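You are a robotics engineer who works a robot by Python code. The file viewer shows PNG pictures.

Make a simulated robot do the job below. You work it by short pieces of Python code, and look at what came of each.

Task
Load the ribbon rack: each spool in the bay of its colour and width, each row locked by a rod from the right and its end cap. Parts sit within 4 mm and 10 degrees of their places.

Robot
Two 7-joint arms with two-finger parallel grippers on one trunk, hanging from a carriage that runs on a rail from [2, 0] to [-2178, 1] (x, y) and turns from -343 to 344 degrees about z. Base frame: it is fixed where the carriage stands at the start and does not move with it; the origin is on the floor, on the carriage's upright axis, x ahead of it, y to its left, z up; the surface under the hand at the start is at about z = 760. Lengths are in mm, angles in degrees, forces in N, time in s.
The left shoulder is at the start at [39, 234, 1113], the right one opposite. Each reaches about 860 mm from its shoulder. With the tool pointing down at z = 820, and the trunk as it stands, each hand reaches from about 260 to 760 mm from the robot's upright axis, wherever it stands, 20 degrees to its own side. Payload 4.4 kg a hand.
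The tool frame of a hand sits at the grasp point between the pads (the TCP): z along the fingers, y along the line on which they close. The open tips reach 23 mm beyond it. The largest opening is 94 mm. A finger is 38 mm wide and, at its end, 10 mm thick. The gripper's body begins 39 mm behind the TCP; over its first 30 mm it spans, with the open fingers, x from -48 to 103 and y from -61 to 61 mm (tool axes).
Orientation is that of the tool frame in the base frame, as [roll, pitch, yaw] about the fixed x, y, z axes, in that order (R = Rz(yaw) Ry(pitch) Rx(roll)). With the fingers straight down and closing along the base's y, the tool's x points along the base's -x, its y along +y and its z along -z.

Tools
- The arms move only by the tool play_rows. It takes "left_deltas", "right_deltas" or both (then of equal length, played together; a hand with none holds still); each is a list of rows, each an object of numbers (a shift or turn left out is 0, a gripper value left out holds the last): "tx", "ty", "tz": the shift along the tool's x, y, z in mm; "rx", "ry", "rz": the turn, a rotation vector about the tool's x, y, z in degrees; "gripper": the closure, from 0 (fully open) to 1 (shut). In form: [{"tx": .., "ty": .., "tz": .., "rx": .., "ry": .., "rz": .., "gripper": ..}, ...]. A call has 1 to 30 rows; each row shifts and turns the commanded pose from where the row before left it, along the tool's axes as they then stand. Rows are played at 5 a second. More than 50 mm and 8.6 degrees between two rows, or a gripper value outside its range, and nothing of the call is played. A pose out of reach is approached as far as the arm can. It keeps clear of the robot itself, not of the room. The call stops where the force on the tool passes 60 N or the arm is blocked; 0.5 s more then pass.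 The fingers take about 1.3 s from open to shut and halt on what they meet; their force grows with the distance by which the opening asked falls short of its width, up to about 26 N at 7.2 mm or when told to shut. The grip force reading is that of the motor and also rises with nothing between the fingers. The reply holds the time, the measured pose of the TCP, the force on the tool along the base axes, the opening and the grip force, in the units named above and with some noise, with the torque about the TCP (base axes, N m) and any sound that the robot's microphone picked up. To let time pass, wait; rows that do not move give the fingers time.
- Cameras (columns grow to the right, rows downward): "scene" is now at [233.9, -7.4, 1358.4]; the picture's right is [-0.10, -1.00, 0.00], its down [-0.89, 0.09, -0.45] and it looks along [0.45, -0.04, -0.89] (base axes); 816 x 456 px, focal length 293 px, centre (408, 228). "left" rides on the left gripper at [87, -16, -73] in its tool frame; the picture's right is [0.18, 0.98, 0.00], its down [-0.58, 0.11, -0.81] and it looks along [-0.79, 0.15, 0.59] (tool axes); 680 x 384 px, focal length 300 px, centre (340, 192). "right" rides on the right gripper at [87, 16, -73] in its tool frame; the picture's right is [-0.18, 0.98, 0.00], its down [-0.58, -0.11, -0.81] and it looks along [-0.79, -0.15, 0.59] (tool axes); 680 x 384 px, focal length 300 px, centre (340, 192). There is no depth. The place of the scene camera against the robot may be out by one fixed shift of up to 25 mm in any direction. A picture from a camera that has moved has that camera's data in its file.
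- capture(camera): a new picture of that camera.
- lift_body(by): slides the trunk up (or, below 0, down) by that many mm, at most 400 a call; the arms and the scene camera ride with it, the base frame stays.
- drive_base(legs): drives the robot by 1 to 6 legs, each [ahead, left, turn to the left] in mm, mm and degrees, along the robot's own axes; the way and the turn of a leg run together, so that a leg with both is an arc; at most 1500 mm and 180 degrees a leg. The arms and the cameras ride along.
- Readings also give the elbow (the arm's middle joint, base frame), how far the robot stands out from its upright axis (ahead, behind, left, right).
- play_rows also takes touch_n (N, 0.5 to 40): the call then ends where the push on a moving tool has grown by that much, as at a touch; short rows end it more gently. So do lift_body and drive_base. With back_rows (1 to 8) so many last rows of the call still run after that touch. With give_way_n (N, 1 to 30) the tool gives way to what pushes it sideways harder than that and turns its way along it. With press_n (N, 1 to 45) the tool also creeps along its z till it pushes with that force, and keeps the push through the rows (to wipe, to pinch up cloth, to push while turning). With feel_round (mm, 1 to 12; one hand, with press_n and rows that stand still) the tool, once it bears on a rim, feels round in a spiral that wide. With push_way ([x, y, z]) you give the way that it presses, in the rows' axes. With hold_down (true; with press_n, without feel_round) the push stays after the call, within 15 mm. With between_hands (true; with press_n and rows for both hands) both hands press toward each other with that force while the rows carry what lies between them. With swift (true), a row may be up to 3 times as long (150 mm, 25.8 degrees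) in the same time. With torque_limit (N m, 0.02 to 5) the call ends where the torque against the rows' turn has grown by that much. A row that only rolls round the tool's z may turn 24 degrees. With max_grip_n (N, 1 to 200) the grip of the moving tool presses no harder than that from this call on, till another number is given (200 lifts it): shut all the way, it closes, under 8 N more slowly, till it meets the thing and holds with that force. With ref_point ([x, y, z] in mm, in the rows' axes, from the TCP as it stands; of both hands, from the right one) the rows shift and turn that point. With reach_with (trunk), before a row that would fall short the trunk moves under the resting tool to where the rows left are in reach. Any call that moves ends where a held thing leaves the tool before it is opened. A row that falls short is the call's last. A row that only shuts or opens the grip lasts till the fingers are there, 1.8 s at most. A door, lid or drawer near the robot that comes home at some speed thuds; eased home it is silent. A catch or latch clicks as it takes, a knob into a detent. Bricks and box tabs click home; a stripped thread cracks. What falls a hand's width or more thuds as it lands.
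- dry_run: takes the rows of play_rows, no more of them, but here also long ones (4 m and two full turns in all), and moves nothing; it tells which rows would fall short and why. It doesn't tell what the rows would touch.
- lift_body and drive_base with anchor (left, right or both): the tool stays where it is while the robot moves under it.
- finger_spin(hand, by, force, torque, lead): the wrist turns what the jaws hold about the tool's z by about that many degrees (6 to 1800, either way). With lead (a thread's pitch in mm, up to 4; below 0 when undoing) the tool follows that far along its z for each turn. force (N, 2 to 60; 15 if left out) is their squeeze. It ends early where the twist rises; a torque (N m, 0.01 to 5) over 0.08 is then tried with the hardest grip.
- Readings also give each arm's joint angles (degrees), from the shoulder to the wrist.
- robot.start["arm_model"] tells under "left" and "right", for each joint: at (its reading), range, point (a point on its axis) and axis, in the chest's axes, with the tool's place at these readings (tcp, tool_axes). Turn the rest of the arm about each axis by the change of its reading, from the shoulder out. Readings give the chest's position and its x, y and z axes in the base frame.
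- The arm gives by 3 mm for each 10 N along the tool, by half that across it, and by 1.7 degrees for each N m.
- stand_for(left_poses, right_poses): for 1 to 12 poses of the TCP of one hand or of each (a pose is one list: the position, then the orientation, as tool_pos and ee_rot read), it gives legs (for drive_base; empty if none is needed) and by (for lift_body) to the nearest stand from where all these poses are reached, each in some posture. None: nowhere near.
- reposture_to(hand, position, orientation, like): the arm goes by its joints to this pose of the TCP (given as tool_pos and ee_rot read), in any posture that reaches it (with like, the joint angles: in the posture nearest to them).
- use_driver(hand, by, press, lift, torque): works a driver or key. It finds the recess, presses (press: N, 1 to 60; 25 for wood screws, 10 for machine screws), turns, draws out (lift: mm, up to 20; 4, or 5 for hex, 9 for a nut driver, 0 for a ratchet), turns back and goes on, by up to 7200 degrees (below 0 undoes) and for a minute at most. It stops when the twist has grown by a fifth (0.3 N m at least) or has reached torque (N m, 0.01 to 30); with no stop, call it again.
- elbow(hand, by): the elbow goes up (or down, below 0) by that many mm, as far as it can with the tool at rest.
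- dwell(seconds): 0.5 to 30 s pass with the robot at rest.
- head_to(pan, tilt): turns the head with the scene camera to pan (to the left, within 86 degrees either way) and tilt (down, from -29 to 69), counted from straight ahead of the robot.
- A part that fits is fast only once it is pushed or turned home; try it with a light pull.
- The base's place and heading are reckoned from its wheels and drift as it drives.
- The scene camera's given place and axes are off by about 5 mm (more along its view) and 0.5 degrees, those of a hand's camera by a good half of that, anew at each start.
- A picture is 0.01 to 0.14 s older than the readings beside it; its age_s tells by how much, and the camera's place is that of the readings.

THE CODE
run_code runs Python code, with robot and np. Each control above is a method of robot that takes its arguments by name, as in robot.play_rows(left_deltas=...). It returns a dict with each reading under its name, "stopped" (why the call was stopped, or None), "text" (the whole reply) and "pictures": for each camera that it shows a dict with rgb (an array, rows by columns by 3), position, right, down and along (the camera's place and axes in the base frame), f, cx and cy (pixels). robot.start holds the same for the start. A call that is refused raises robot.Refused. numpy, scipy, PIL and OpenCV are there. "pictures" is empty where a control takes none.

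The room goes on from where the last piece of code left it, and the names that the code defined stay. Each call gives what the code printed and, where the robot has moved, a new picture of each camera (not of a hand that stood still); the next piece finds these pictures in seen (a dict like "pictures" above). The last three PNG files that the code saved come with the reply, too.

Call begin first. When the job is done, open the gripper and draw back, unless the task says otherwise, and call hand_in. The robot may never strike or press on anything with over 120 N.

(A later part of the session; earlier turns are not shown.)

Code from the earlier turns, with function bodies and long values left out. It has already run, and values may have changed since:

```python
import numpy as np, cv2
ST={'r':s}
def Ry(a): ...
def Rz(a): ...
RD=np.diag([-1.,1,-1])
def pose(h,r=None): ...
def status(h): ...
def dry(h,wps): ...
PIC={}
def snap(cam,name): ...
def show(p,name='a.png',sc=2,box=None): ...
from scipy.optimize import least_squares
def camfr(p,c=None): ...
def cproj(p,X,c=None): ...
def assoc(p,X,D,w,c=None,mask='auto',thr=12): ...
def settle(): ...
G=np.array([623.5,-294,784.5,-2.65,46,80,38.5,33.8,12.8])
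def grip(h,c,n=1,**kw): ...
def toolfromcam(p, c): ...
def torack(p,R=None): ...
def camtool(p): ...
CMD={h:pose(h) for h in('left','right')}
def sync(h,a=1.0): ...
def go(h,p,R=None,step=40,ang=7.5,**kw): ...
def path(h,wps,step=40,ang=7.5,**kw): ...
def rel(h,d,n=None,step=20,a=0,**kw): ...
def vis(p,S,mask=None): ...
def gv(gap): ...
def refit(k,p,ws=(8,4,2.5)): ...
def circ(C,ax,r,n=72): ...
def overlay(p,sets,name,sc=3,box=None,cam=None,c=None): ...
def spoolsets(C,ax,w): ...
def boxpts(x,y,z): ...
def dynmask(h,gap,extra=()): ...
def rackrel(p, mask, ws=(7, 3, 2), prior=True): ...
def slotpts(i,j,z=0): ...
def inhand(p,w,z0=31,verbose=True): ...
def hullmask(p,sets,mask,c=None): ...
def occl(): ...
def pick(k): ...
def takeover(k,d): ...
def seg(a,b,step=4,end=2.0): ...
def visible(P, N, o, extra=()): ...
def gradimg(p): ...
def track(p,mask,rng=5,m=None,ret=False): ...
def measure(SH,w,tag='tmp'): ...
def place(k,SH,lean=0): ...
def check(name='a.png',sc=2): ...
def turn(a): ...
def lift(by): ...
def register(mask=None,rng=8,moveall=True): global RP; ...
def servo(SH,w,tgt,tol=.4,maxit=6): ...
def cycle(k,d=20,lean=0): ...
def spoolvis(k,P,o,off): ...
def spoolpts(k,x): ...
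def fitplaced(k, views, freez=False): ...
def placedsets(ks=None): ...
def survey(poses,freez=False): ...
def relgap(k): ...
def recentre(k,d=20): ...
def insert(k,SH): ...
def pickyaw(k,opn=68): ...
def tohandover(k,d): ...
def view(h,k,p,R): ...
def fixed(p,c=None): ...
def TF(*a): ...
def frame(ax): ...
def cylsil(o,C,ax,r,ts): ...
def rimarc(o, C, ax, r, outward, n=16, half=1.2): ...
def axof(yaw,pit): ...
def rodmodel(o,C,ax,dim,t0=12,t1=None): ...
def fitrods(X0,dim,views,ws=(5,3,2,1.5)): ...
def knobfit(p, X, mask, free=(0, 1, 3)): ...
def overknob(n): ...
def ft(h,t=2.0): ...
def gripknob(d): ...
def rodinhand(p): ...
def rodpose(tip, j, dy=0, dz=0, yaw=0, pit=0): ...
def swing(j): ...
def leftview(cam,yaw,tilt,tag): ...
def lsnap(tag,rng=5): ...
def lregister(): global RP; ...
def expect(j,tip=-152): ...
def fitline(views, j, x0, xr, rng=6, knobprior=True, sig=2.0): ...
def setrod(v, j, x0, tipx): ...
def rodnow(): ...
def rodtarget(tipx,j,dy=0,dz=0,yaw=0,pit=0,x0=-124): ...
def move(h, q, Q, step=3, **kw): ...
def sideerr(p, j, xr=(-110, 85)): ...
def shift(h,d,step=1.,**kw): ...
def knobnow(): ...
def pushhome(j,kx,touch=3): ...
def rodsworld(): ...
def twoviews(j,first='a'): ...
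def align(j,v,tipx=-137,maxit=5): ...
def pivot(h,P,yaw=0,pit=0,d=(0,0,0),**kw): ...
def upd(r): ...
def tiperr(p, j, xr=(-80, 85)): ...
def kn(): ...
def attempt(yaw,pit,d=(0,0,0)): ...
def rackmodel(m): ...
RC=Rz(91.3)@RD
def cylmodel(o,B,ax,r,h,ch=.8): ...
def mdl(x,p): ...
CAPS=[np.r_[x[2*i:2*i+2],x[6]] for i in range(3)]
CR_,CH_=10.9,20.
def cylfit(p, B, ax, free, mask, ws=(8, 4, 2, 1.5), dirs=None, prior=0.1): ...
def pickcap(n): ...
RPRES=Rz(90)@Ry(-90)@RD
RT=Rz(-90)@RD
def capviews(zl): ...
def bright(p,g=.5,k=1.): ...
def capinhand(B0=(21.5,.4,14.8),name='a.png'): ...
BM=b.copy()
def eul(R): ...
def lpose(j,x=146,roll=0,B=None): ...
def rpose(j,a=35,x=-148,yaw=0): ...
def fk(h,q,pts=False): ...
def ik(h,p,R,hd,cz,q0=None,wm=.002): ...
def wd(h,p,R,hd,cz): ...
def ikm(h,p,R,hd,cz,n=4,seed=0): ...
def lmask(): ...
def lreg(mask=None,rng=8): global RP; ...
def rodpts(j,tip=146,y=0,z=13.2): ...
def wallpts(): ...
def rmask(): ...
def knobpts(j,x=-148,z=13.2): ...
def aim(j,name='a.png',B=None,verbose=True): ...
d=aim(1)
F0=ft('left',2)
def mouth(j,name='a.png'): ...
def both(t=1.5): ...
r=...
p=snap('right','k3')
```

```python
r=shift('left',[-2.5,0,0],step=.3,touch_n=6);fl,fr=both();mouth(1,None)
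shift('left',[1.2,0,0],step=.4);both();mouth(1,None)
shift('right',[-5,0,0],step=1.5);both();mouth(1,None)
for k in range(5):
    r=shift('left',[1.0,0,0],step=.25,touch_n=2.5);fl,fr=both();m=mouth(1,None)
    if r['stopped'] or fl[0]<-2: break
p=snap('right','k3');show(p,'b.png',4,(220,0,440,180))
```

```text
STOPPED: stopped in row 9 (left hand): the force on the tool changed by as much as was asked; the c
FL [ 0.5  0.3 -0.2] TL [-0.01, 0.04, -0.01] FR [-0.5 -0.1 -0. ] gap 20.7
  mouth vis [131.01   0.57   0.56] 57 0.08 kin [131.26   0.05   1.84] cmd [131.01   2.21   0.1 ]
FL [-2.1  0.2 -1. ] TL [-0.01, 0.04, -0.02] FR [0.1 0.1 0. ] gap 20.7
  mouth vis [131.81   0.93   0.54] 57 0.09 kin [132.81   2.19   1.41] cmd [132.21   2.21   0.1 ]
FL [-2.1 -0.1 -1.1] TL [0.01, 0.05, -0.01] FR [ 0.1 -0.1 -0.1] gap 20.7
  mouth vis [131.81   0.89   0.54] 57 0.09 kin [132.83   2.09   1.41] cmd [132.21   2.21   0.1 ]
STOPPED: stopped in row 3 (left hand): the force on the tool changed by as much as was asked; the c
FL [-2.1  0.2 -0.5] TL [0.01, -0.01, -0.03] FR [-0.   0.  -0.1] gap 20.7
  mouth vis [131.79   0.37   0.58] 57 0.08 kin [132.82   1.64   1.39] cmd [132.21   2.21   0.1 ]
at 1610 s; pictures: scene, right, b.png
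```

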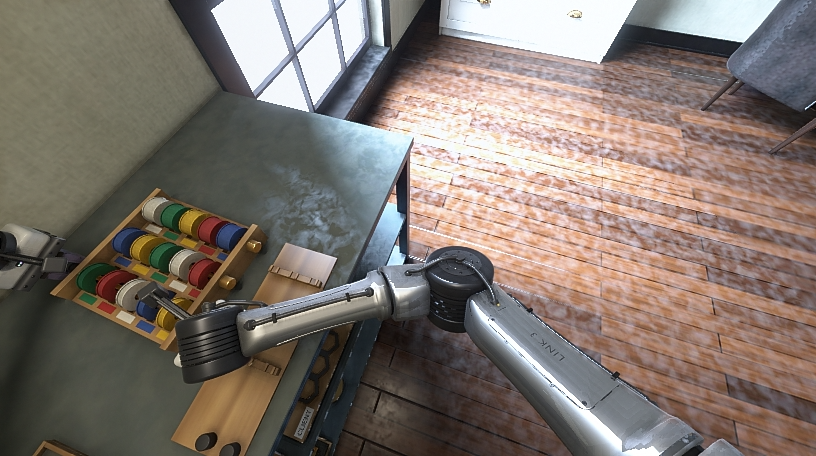

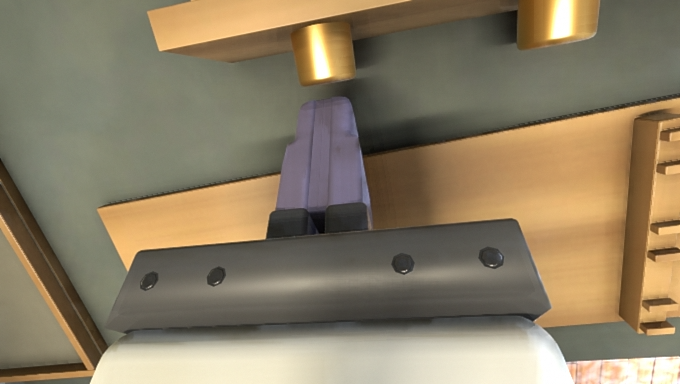

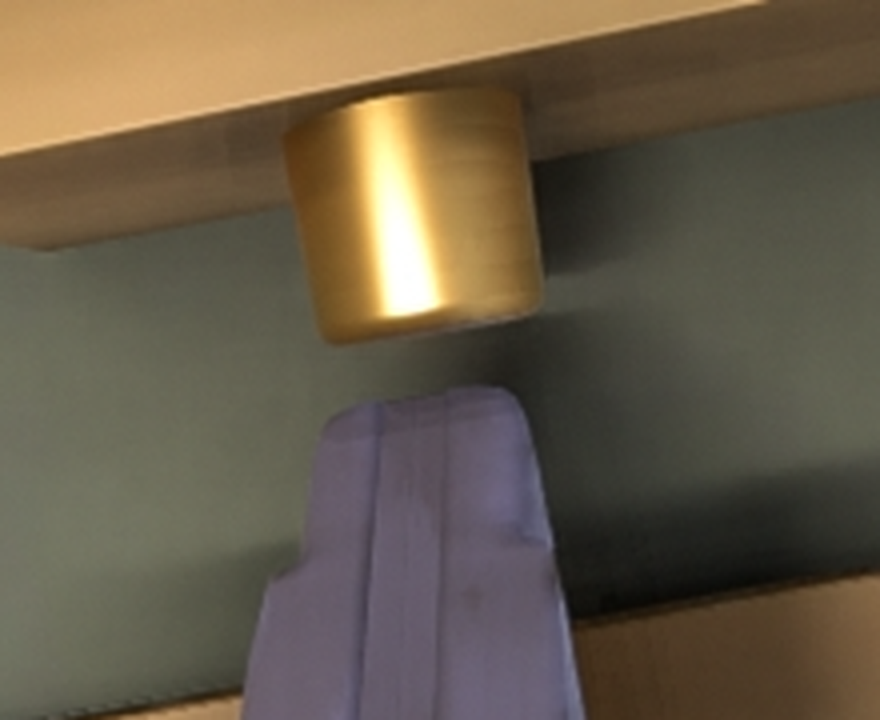

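```python
shift('left',[-.6,0,0],step=.3);both(1)
grip('left',gv(40));settle()
shift('left',[5,0,0],step=2,touch_n=3);shift('left',[6,0,45],step=6,touch_n=3);shift('left',[0,0,25],step=20)
shift('right',[-8,0,20],step=10);shift('right',[-10,0,100],step=30)
settle();p=snap('left','c1');show(p,'a.png',2)
q,R=lpose(1,130,-12);go('left',q+[0,0,95],R);settle();p=snap('left','c2');show(p,'b.png',2)
```

```text
FL [-1.9  0.2 -1. ] TL [0.01, 0.01, -0.04] FR [-0.1 -0.1 -0. ] gap 20.7
at 1622 s; pictures: scene, right, left, a.png, b.png
```

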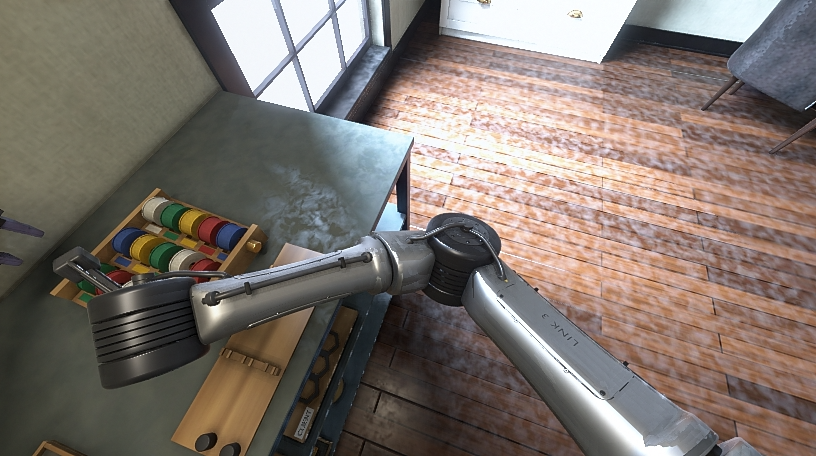

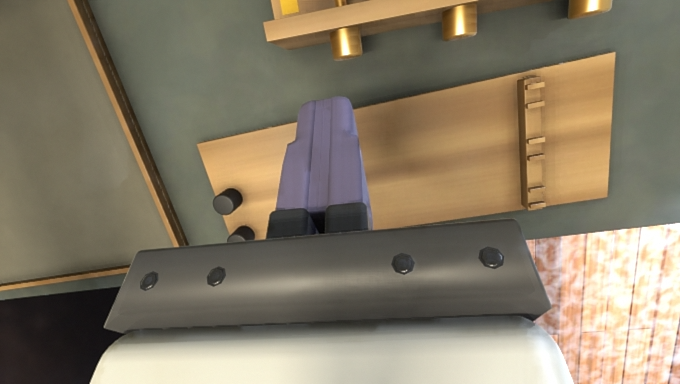

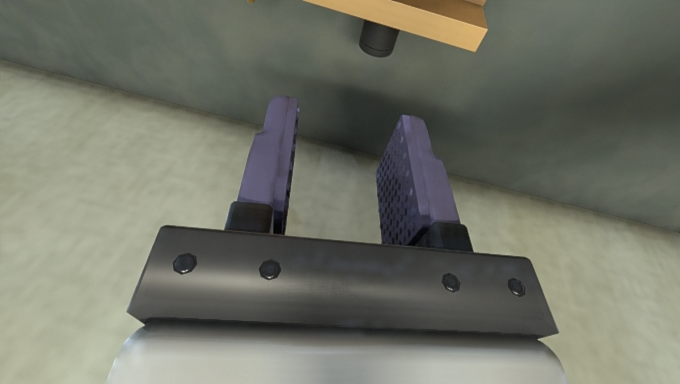

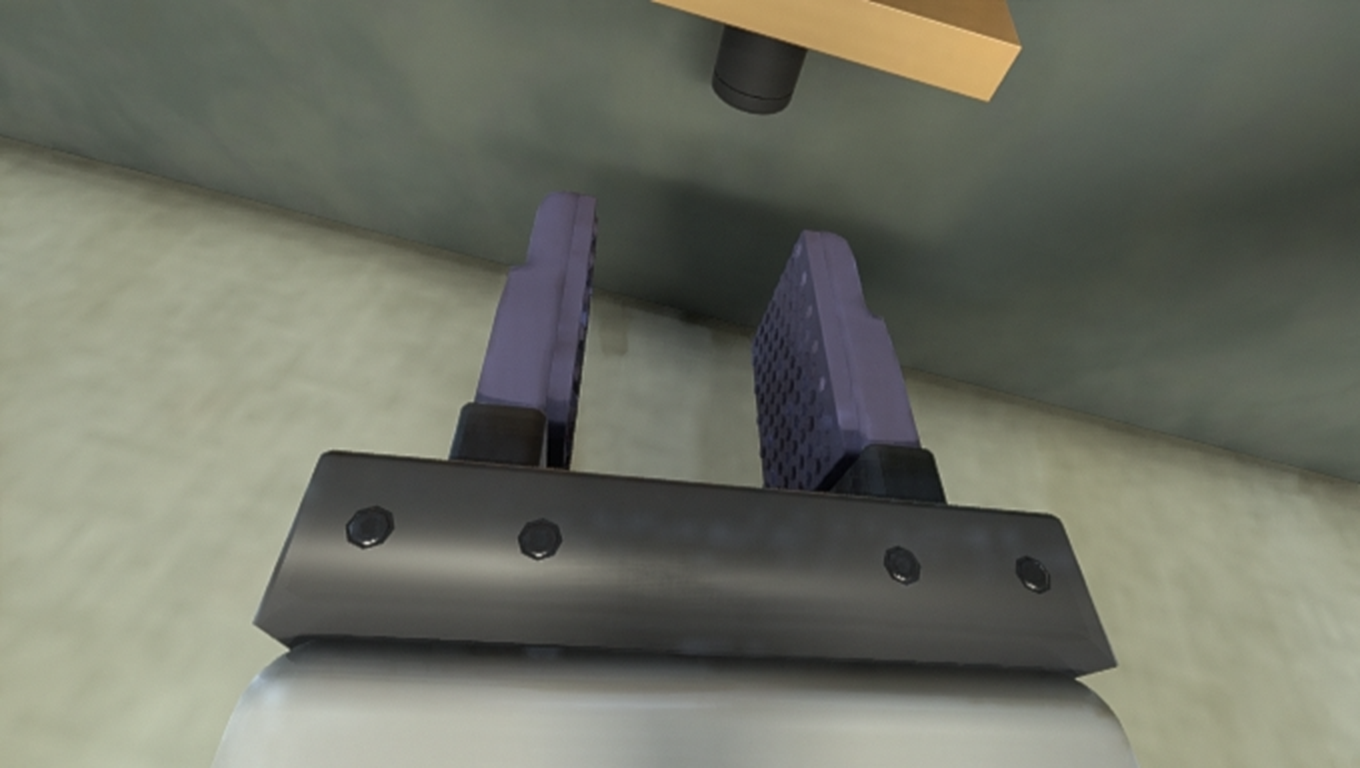

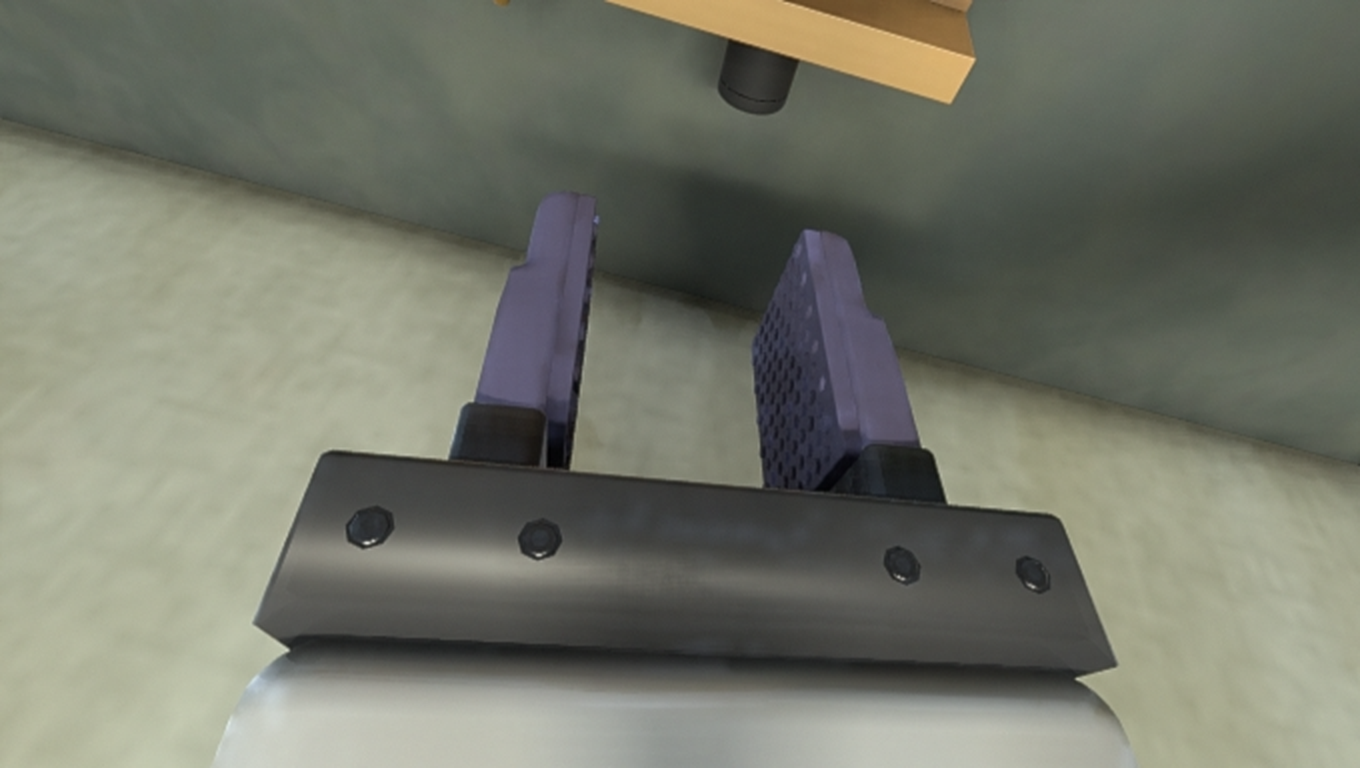

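```python
def tohand():
    path('left',[([600,-129,950],Rz(-5)@RD)])
    path('right',[([350,-380,950],CMD['right'][1])])
    lift(1243-ST['r']['chest position'][2]-80)
    upd(robot.lift_body(by=80.,anchor='both'));settle();sync('left');sync('right')
    turn(-33.4-ST['r']['robot x, y, heading'][2])
    status('left');status('right')
tohand()
print(np.round(RC,2),CAPS)
B=CAPS[1]
print(dry('right',[([430,-260,1020],RPRES),([400,-180,1000],RC),([B[0],B[1],870],RC),([B[0],B[1],802],RC),([B[0],B[1],880],RC),([400,-180,950],RC),([430,-200,950],RPRES)])[:900])
print(dry('left',[([520,150,1030],RT),([429.6,-109.8,1016],RT)])[:500])
```

```text
chest [-0.9, 0.6, 1162.3]
base [1.1, -0.0, -33.8] [-1.1, 0.5, 1244.1]
left pos [603.6, 108.5, 1048.6] rot [-179.9, -0.1, -162.3] F [0.8, 0.1, 0.3] T [-0.02, -0.01, -0.01] gap 40.0 gf 0.1 
   q [55.8, 73.4, -54.7, 111.3, 82.2, -95.4, 86.1] elb [457.5, 399.1, 1187.1] t 1632.3
right pos [466.9, -218.8, 1050.4] rot [-179.9, -35.2, 19.6] F [-0.5, 0.4, 0.2] T [-0.02, -0.01, 0.01] gap 0.1 gf 7.0 
   q [63.8, 14.7, -68.8, 104.0, 51.9, -76.9, -153.3] elb [146.4, -461.4, 1090.6] t 1632.3
[[ 0.02 -1.    0.  ]
 [-1.   -0.02  0.  ]
 [ 0.    0.   -1.  ]] [array([421.22, -63.09, 768.72]), array([379.49, -64.18, 768.72]), array([337.78, -64.93, 768.72])]
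every row is in reach
every row is in reach
at 1632 s; pictures: scene, right, left
```

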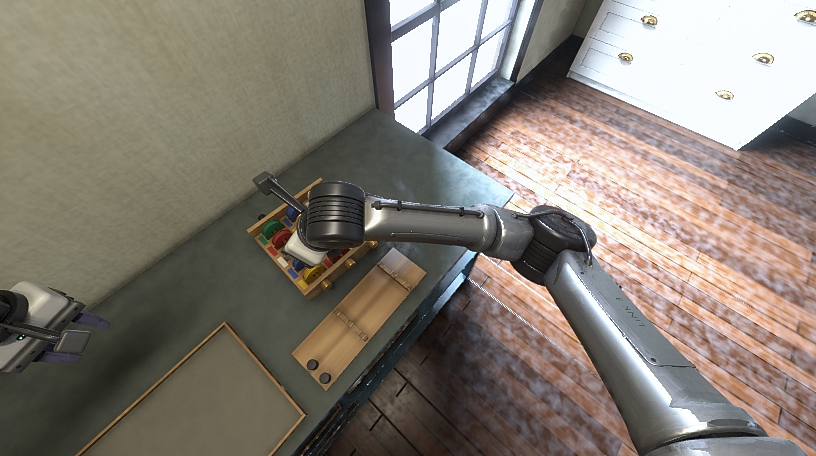

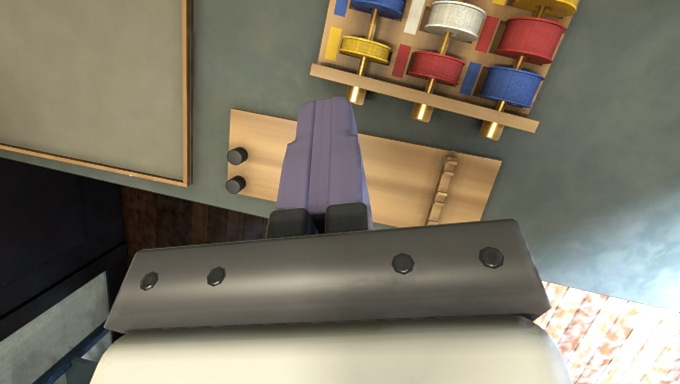

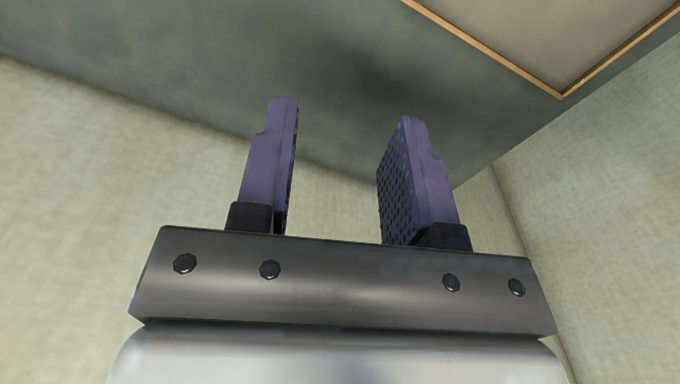

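```python
wp=[([400,-180,1000],RC)]
t=dry('right',wp+[([B[0],B[1],870],RC),([B[0],B[1],802],RC)]);print(t[:300]);assert t.startswith('every')
path('left',[([540,170,1030],RT)])
path('right',wp)
p=pickcap(1);status('right');show(p,'a.png',3,(180,20,500,260))
```

```text
every row is in reach
cap [379.18 -62.76 768.3 ] 47 0.18 in tool [-0.9  -1.24 59.88]
gap 21.0
right pos [379.8, -62.4, 885.7] rot [-179.9, -0.2, -88.5] F [0.0, -1.2, 0.1] T [-0.01, -0.02, -0.02] gap 21.0 gf 12.6 
   q [57.8, -5.5, -90.0, 90.3, 57.8, -93.1, -30.2] elb [199.5, -335.7, 1046.6] t 1651.5
at 1652 s; pictures: scene, right, left, c.png, a.png
```

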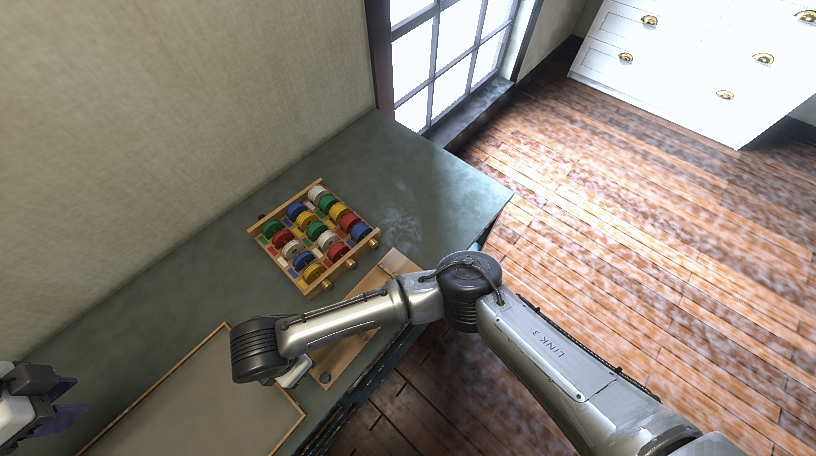

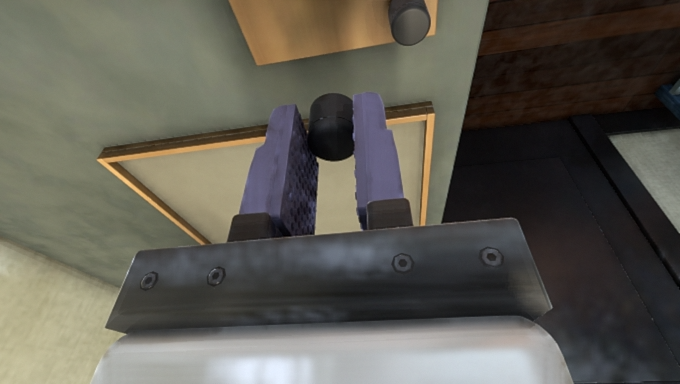

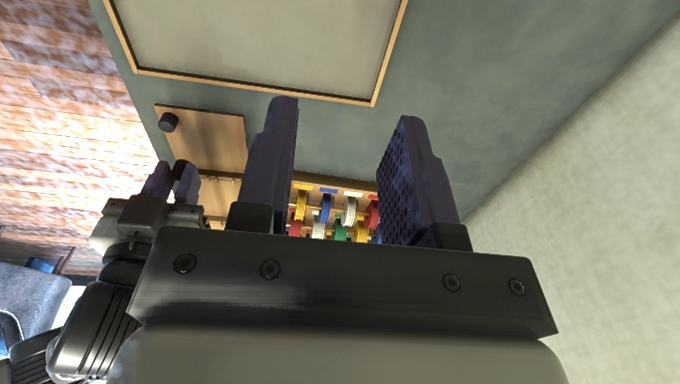

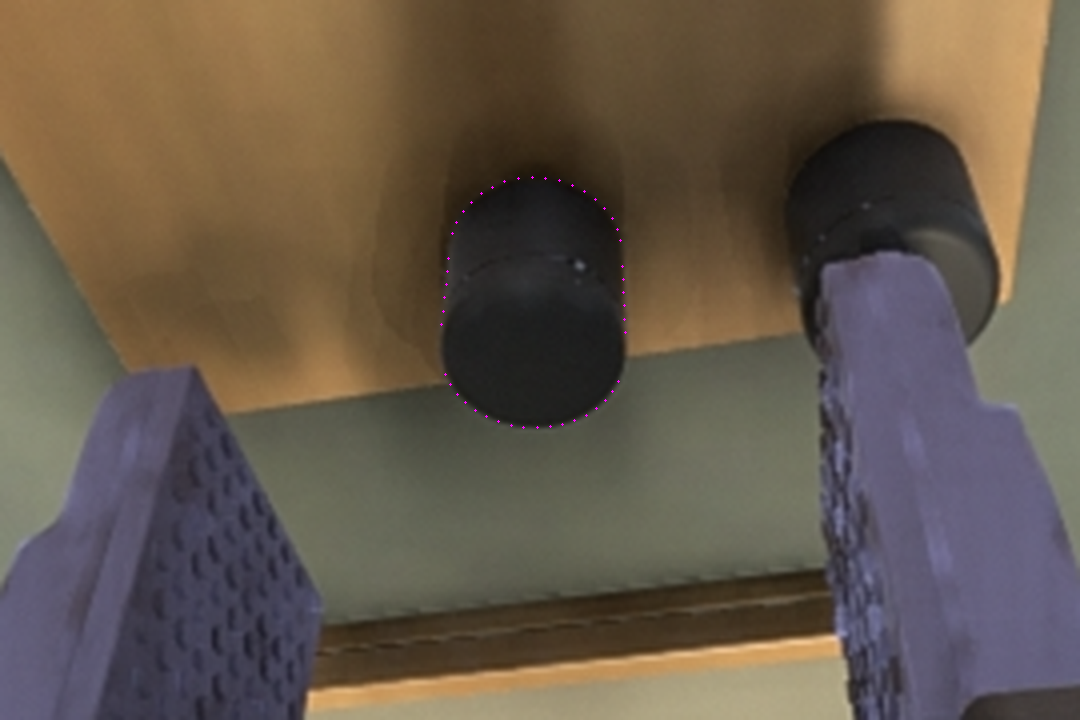

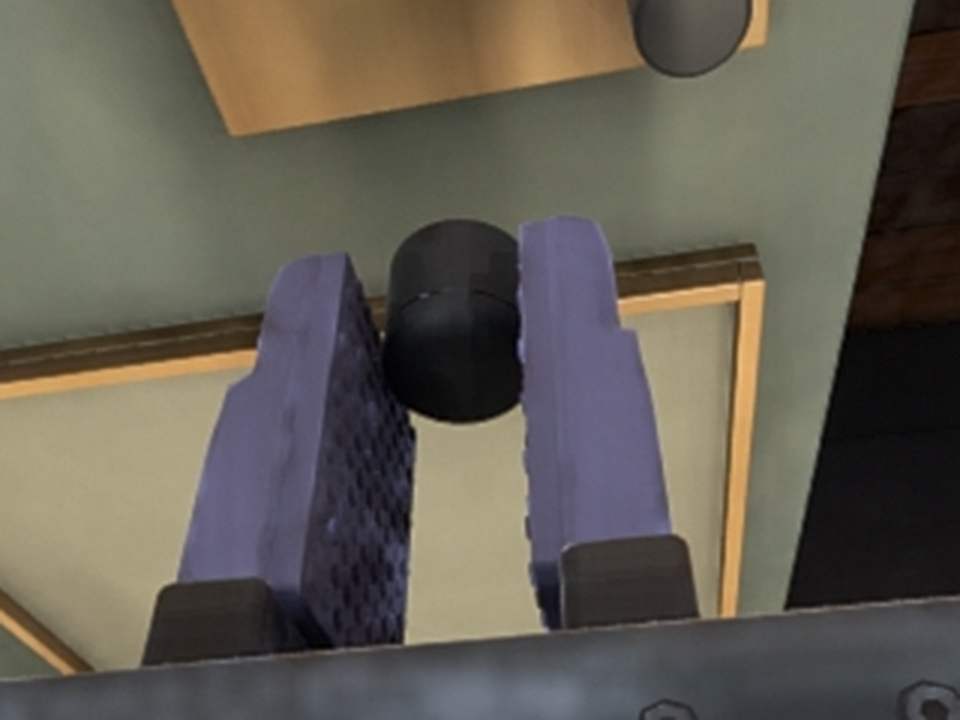

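```python
def present():
    wp=[([400,-140,960],RC),([430,-154.25,950.2],RPRES)]
    t=dry('right',wp);print(t[:200]);assert t.startswith('every')
    path('right',wp);grip('left',gv(60))
    path('left',[([430,-40,1030],RT),([429.6,-109.85,1016.2],RT)]);settle();status('left');status('right')
    pr=snap('right','r0');tp,tR=camtool(pr)
    B2,n_,e,P=cylfit(pr,tp+tR@np.array([0,-.65,34.5]),-tR[:,2],(0,1,2),dynmask('right',21),dirs=tR.T,ws=(5,2,1.5));print('in right tool',tR.T@(B2-tp),n_,e)
    pl=snap('left','l0');tp,tR=camtool(pl);m=tR.T@(B2-tp);print('mouth in left tool by kinematics',m)
    ax=tR@np.array([-1.,0,0]);overlay(bright(pl,.7),[circ(B2,ax,CR_,40),circ(B2,ax,5.9,24)],'a.png',6,(280,50,400,170))
    return m
m=present()
```

```text
every row is in reach
left pos [429.5, -111.1, 1016.7] rot [-179.8, -0.1, 90.0] F [0.0, -0.7, -0.4] T [-0.02, -0.01, 0.03] gap 59.9 gf 0.1 
   q [65.6, 40.4, -72.3, 122.1, 75.1, -100.8, 21.2] elb [515.3, 198.2, 1125.8] t 1658.6
right pos [431.9, -153.0, 949.8] rot [127.9, 89.9, -142.0] F [0.4, 0.0, 0.8] T [0.01, 0.0, 0.0] gap 21.0 gf 12.7 
   q [36.8, 2.6, -47.1, 68.8, 117.1, -82.0, -86.1] elb [106.4, -347.9, 957.4] t 1658.6
in right tool [-0.63 -0.97 37.08] 20 0.13409248313853822
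mouth in left tool by kinematics [-5.72 -1.2  67.03]
at 1659 s; pictures: scene, right, left, a.png
```

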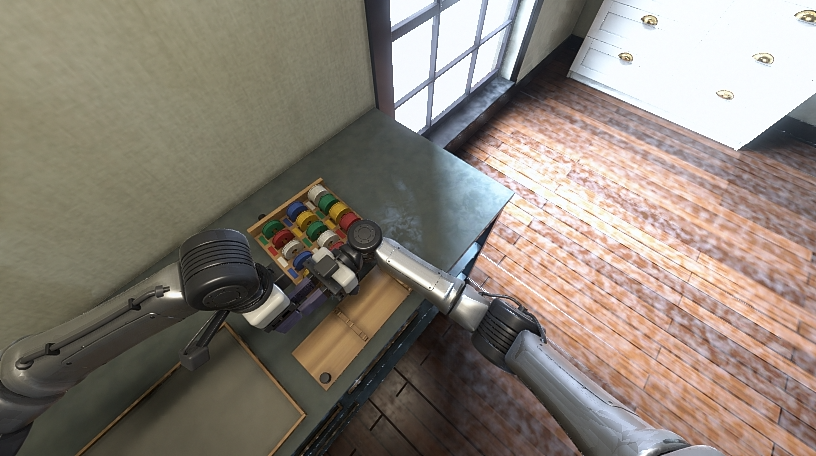

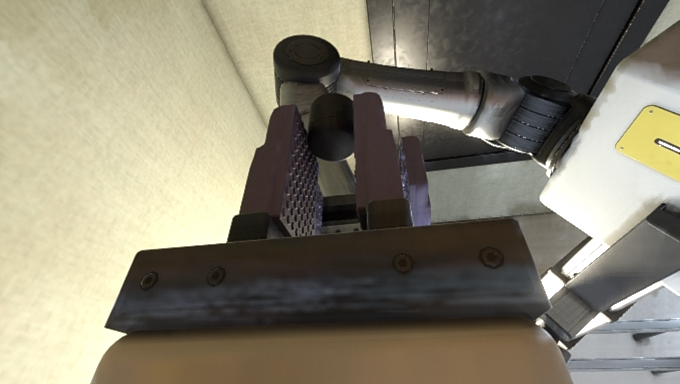

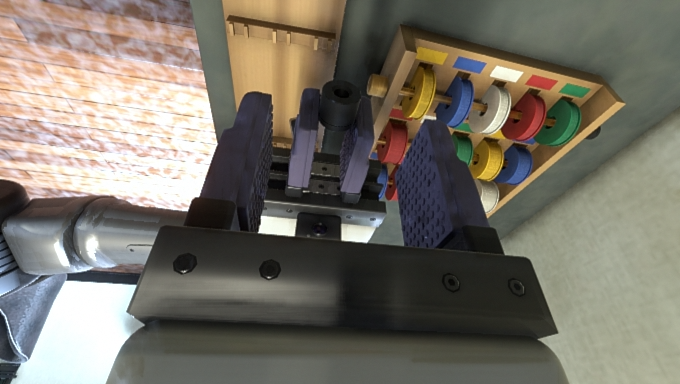

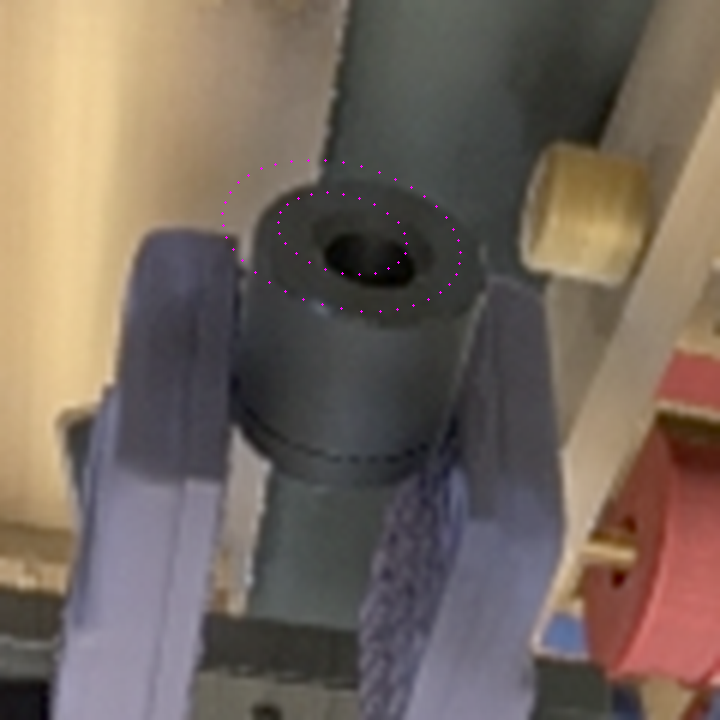

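```python
def fitmouth(m,name='a.png',free=(0,1)):
    pl=snap('left','l0');tp,tR=camtool(pl);ax=tR@np.array([-1.,0,0]);B=tp+tR@np.asarray(m,float);q=bright(pl,.6);q.pop('fl',None)
    dirs=tR.T[list(free)];v=np.zeros(len(free))
    def mod(v):
        P=circ(B+v@dirs,ax,CR_-.2,40);return P,np.cross(ax,P-(B+v@dirs))/CR_
    # coarse search on the rim's outline, then refine
    gx,gy=gradimg(q);best=(-1,None)
    for a in np.arange(-7,7.1,.5):
        for b_ in np.arange(-5,5.1,.5):
            vv=np.r_[a,b_,np.zeros(len(free)-2)];P,D=mod(vv);uv=cproj(q,P);t=cproj(q,P+.1*D)-uv;t/=np.linalg.norm(t,axis=1,keepdims=True)
            u=uv[:,0].astype(int);w=uv[:,1].astype(int);s=np.minimum(np.linalg.norm(gx[w,u]*-t[:,1:2]+gy[w,u]*t[:,0:1],axis=1),10).mean()
            if s>best[0]: best=(s,vv)
    v=best[1]
    for w in(1.5,1.2):
        P,D=mod(v);mm,nr,ok=assoc(q,P,D,w,mask=None,thr=3)
        v=least_squares(lambda v:((cproj(q,mod(v)[0])-mm)*nr).sum(1)[ok],v,loss='soft_l1',f_scale=.4).x
    m=tR.T@(B+v@dirs-tp);print('mouth in left tool',m,ok.sum());overlay(q,[mod(v)[0]],name,5,(270,50,420,220));return m
def descend(m):
    m=fitmouth(m);grip('left',gv(34))
    rel('left',RT@[m[0]+10.3,m[1]-.4,0]);r=move('left',CMD['left'][0]+[0,0,-22],CMD['left'][1],step=6,touch_n=3)
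    r=move('left',CMD['left'][0]+[0,0,-(m[2]-16.5-22)],CMD['left'][1],step=2,touch_n=2.5);assert not r['stopped'];settle()
    m=fitmouth([-10.3,.4,16.5],'b.png');pr=snap('right','r0');show(pr,'c.png',3,(180,20,500,260));return m
m=descend(m)
```

```text
mouth in left tool [-7.14  1.71 67.04] 40
mouth in left tool [-10.6   -0.01  16.5 ] 40
at 1665 s; pictures: scene, left, a.png, b.png, c.png
```

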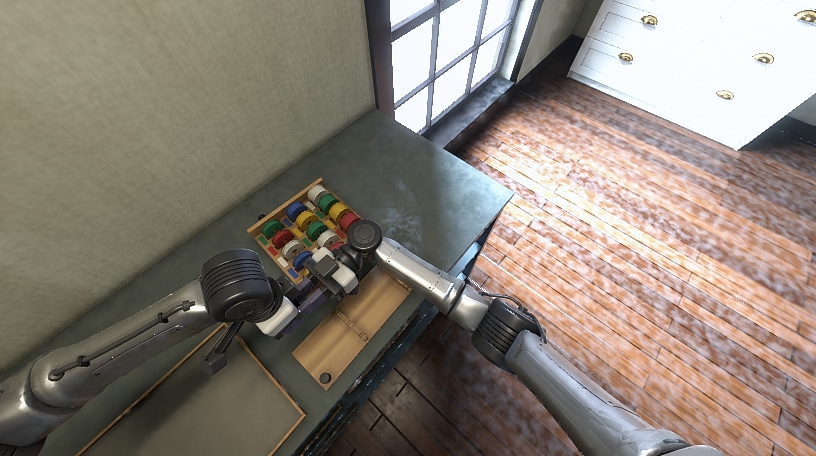

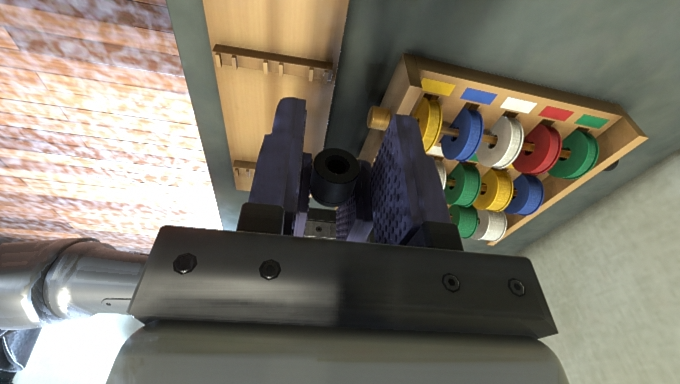

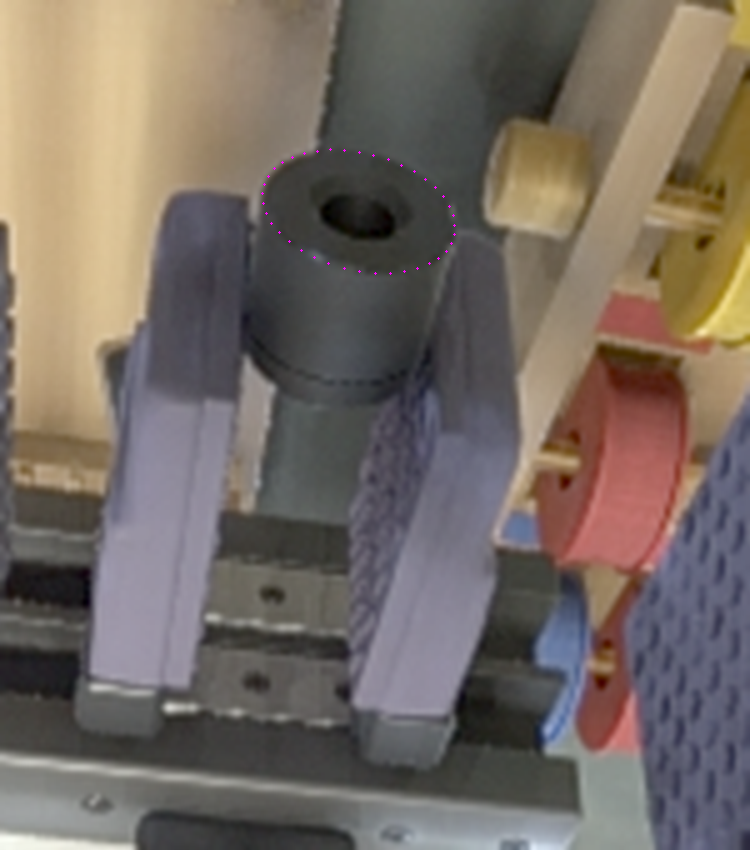

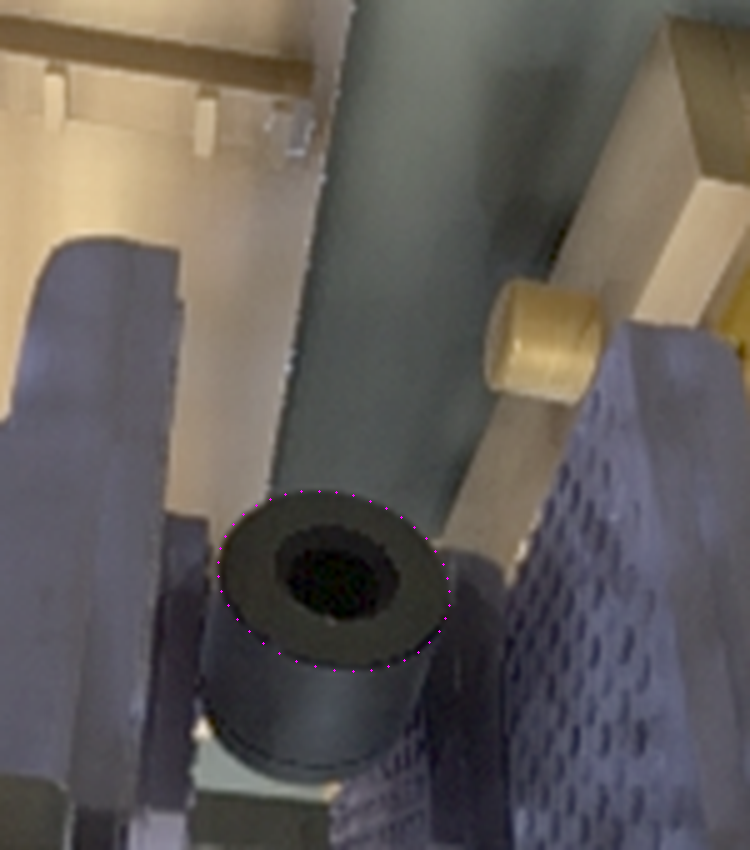

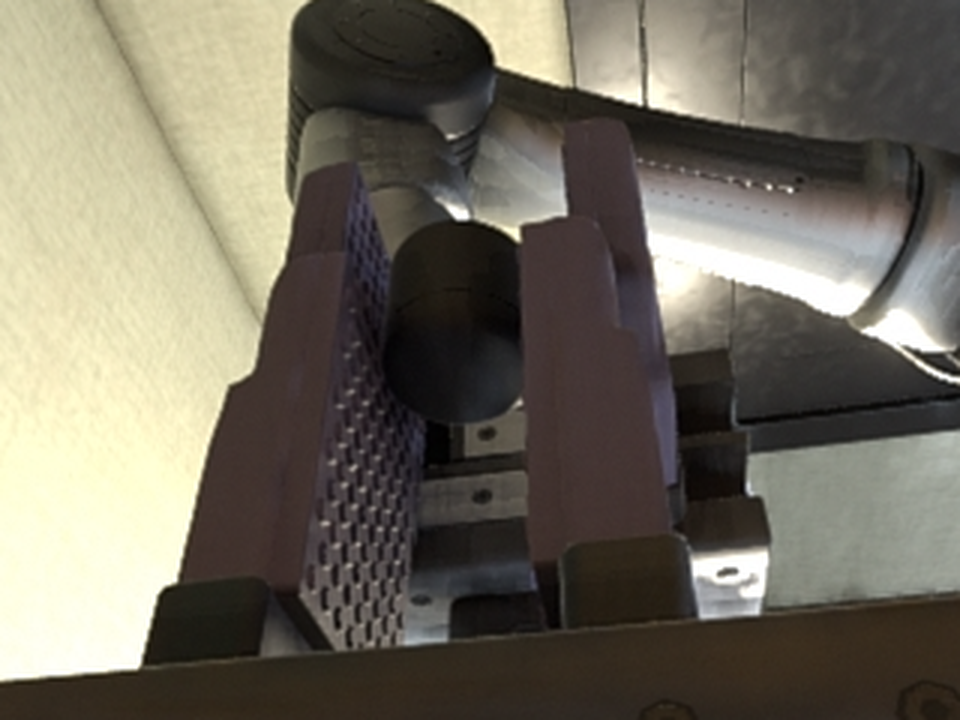

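```python
def takeover():
    grip('left',1,max_grip_n=18);settle();g=ST['r']['left_finger_gap'];print('gap',g);assert 18<g<23.5,g
    grip('right',gv(40));settle()
    rel('right',[0,-12,0],step=3);rel('right',[0,-90,0],step=25);settle()
    assert 18<ST['r']['left_finger_gap']<23.5
    path('left',[([470,110,900],RT),([470,110,806],RT)]);settle()
    r=move('left',CMD['left'][0]+[0,0,-16],RT,step=.8,touch_n=1.5);assert r['stopped'];settle();print(pose('left')[0],CMD['left'][0])
    assert abs(pose('left')[0][2]-795.5)<3.5
    grip('left',gv(27));settle()
    rel('left',[0,-8,-1.5],step=3,touch_n=3);rel('left',[0,-24.5,0],step=4,touch_n=3);settle()
    return capinhand((20.5,.4,14.8))[0]
b=takeover()
```

```text
gap 20.8
STOPPED: stopped in row 15 (left hand): the force on the tool changed by as much as was asked; the 
[470.8 111.1 794.3] [470.48 110.25 794.3 ]
cap mouth in tool [20.16  1.18 17.67] 33 0.15713537630326957 gap 26.6
at 1684 s; pictures: scene, right, left, a.png
```

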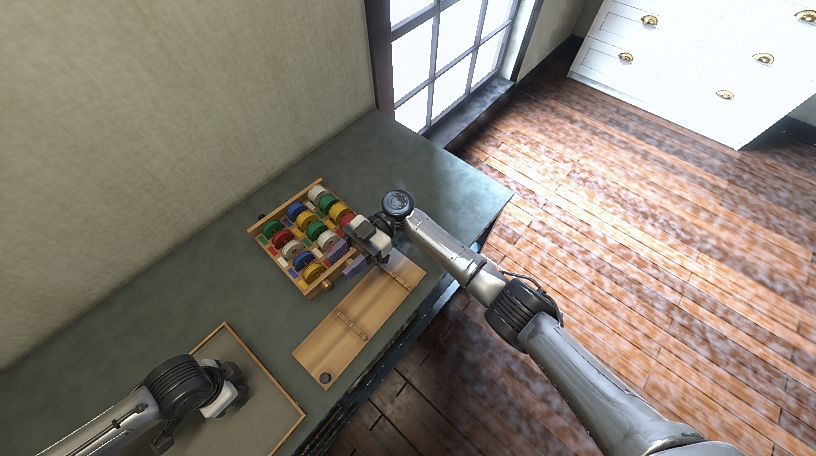

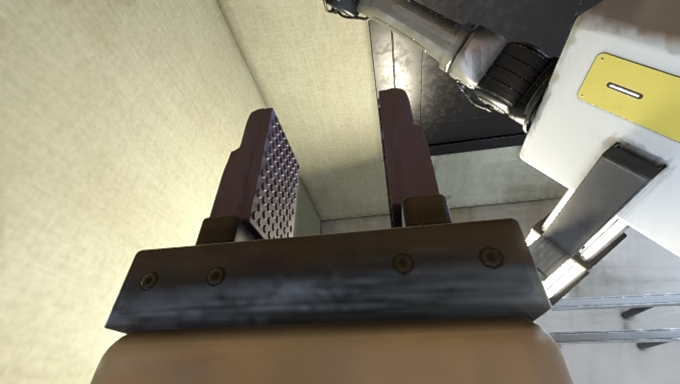

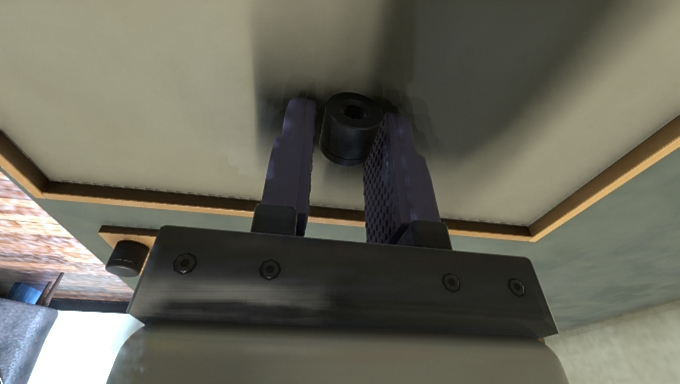

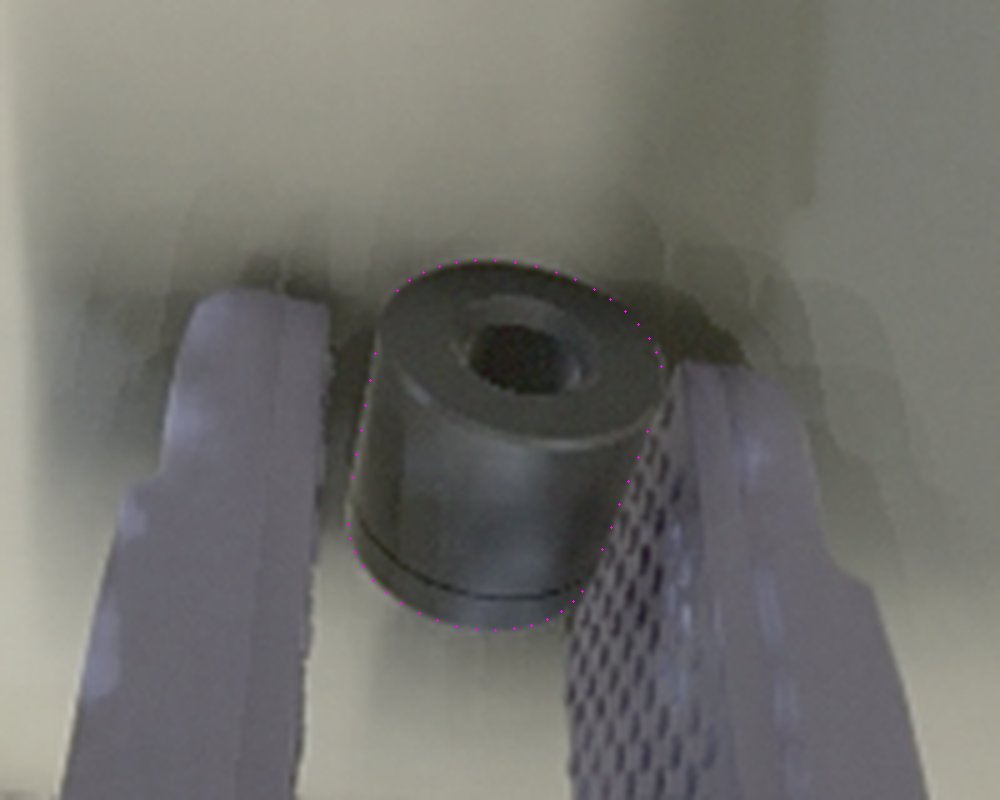

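```python
def regrip(dz=-1.):
    rel('left',[0,0,dz],step=.5,touch_n=2)
    grip('left',1,max_grip_n=12);settle();grip('left',1,2,max_grip_n=200);settle()
    rel('left',[0,0,10],step=3);rel('left',[0,0,130],step=30);settle()
def capfit2(p,B0,name=None):
    # whole mouth rim + outline, in tool axes; also fits the pitch
    tp,tR=camtool(p);q=bright(p,.6);q.pop('fl',None);o=camfr(p)[0];mk=dynmask('left',23.5)
    def mod(v):
        B=tp+tR@v[:3];ax=tR@Ry(v[3])@np.array([-1.,0,0]);P1=circ(B,ax,CR_-.25,48);D1=np.cross(ax,P1-B)/CR_
        P2,D2=rimarc(o,B+ax*(CH_-.24),ax,CR_-.24,1,18,1.0);P3=circ(B+ax*2,ax,4.2,20);D3=np.cross(ax,P3-B-2*ax)/4.2
        return np.vstack([P1,P2]),np.vstack([D1,D2])
    v=np.r_[B0,0.]
    for w in(3,2,1.5,1.2):
        P,D=mod(v);mm,nr,ok=assoc(q,P,D,w,mask=None,thr=3);ok[48:]&=vis(q,cproj(q,P[48:]),mk)
        f=least_squares(lambda v:np.r_[((cproj(q,mod(v)[0])-mm)*nr).sum(1)[ok],v[3]*.3],v,loss='soft_l1',f_scale=.3);v=f.x
    if name: overlay(q,[mod(v)[0]],name,5,(280,60,420,190))
    return np.round(v,2),int(ok.sum()),round(float(np.median(np.abs(f.fun))),2)
regrip()
b,pl=capinhand((21,.6,16))
print('A',capfit2(PIC['t3'],BM,'b.png'),capfit2(PIC['t2'],BM),capfit2(PIC['t1'],BM))
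print('B',capfit2(pl,b,'c.png'))
```

```text
cap mouth in tool [20.2   0.78 16.43] 19 0.03957533988648674 gap 20.9
A (array([22.35,  0.57, 14.4 ,  0.86]), 60, 0.14) (array([22.27,  0.53, 14.49,  0.79]), 59, 0.19) (array([22.36,  0.39, 14.38,  0.86]), 60, 0.2)
B (array([20.62,  0.7 , 15.97,  0.56]), 58, 0.15)
at 1691 s; pictures: scene, left, a.png, b.png, c.png
```

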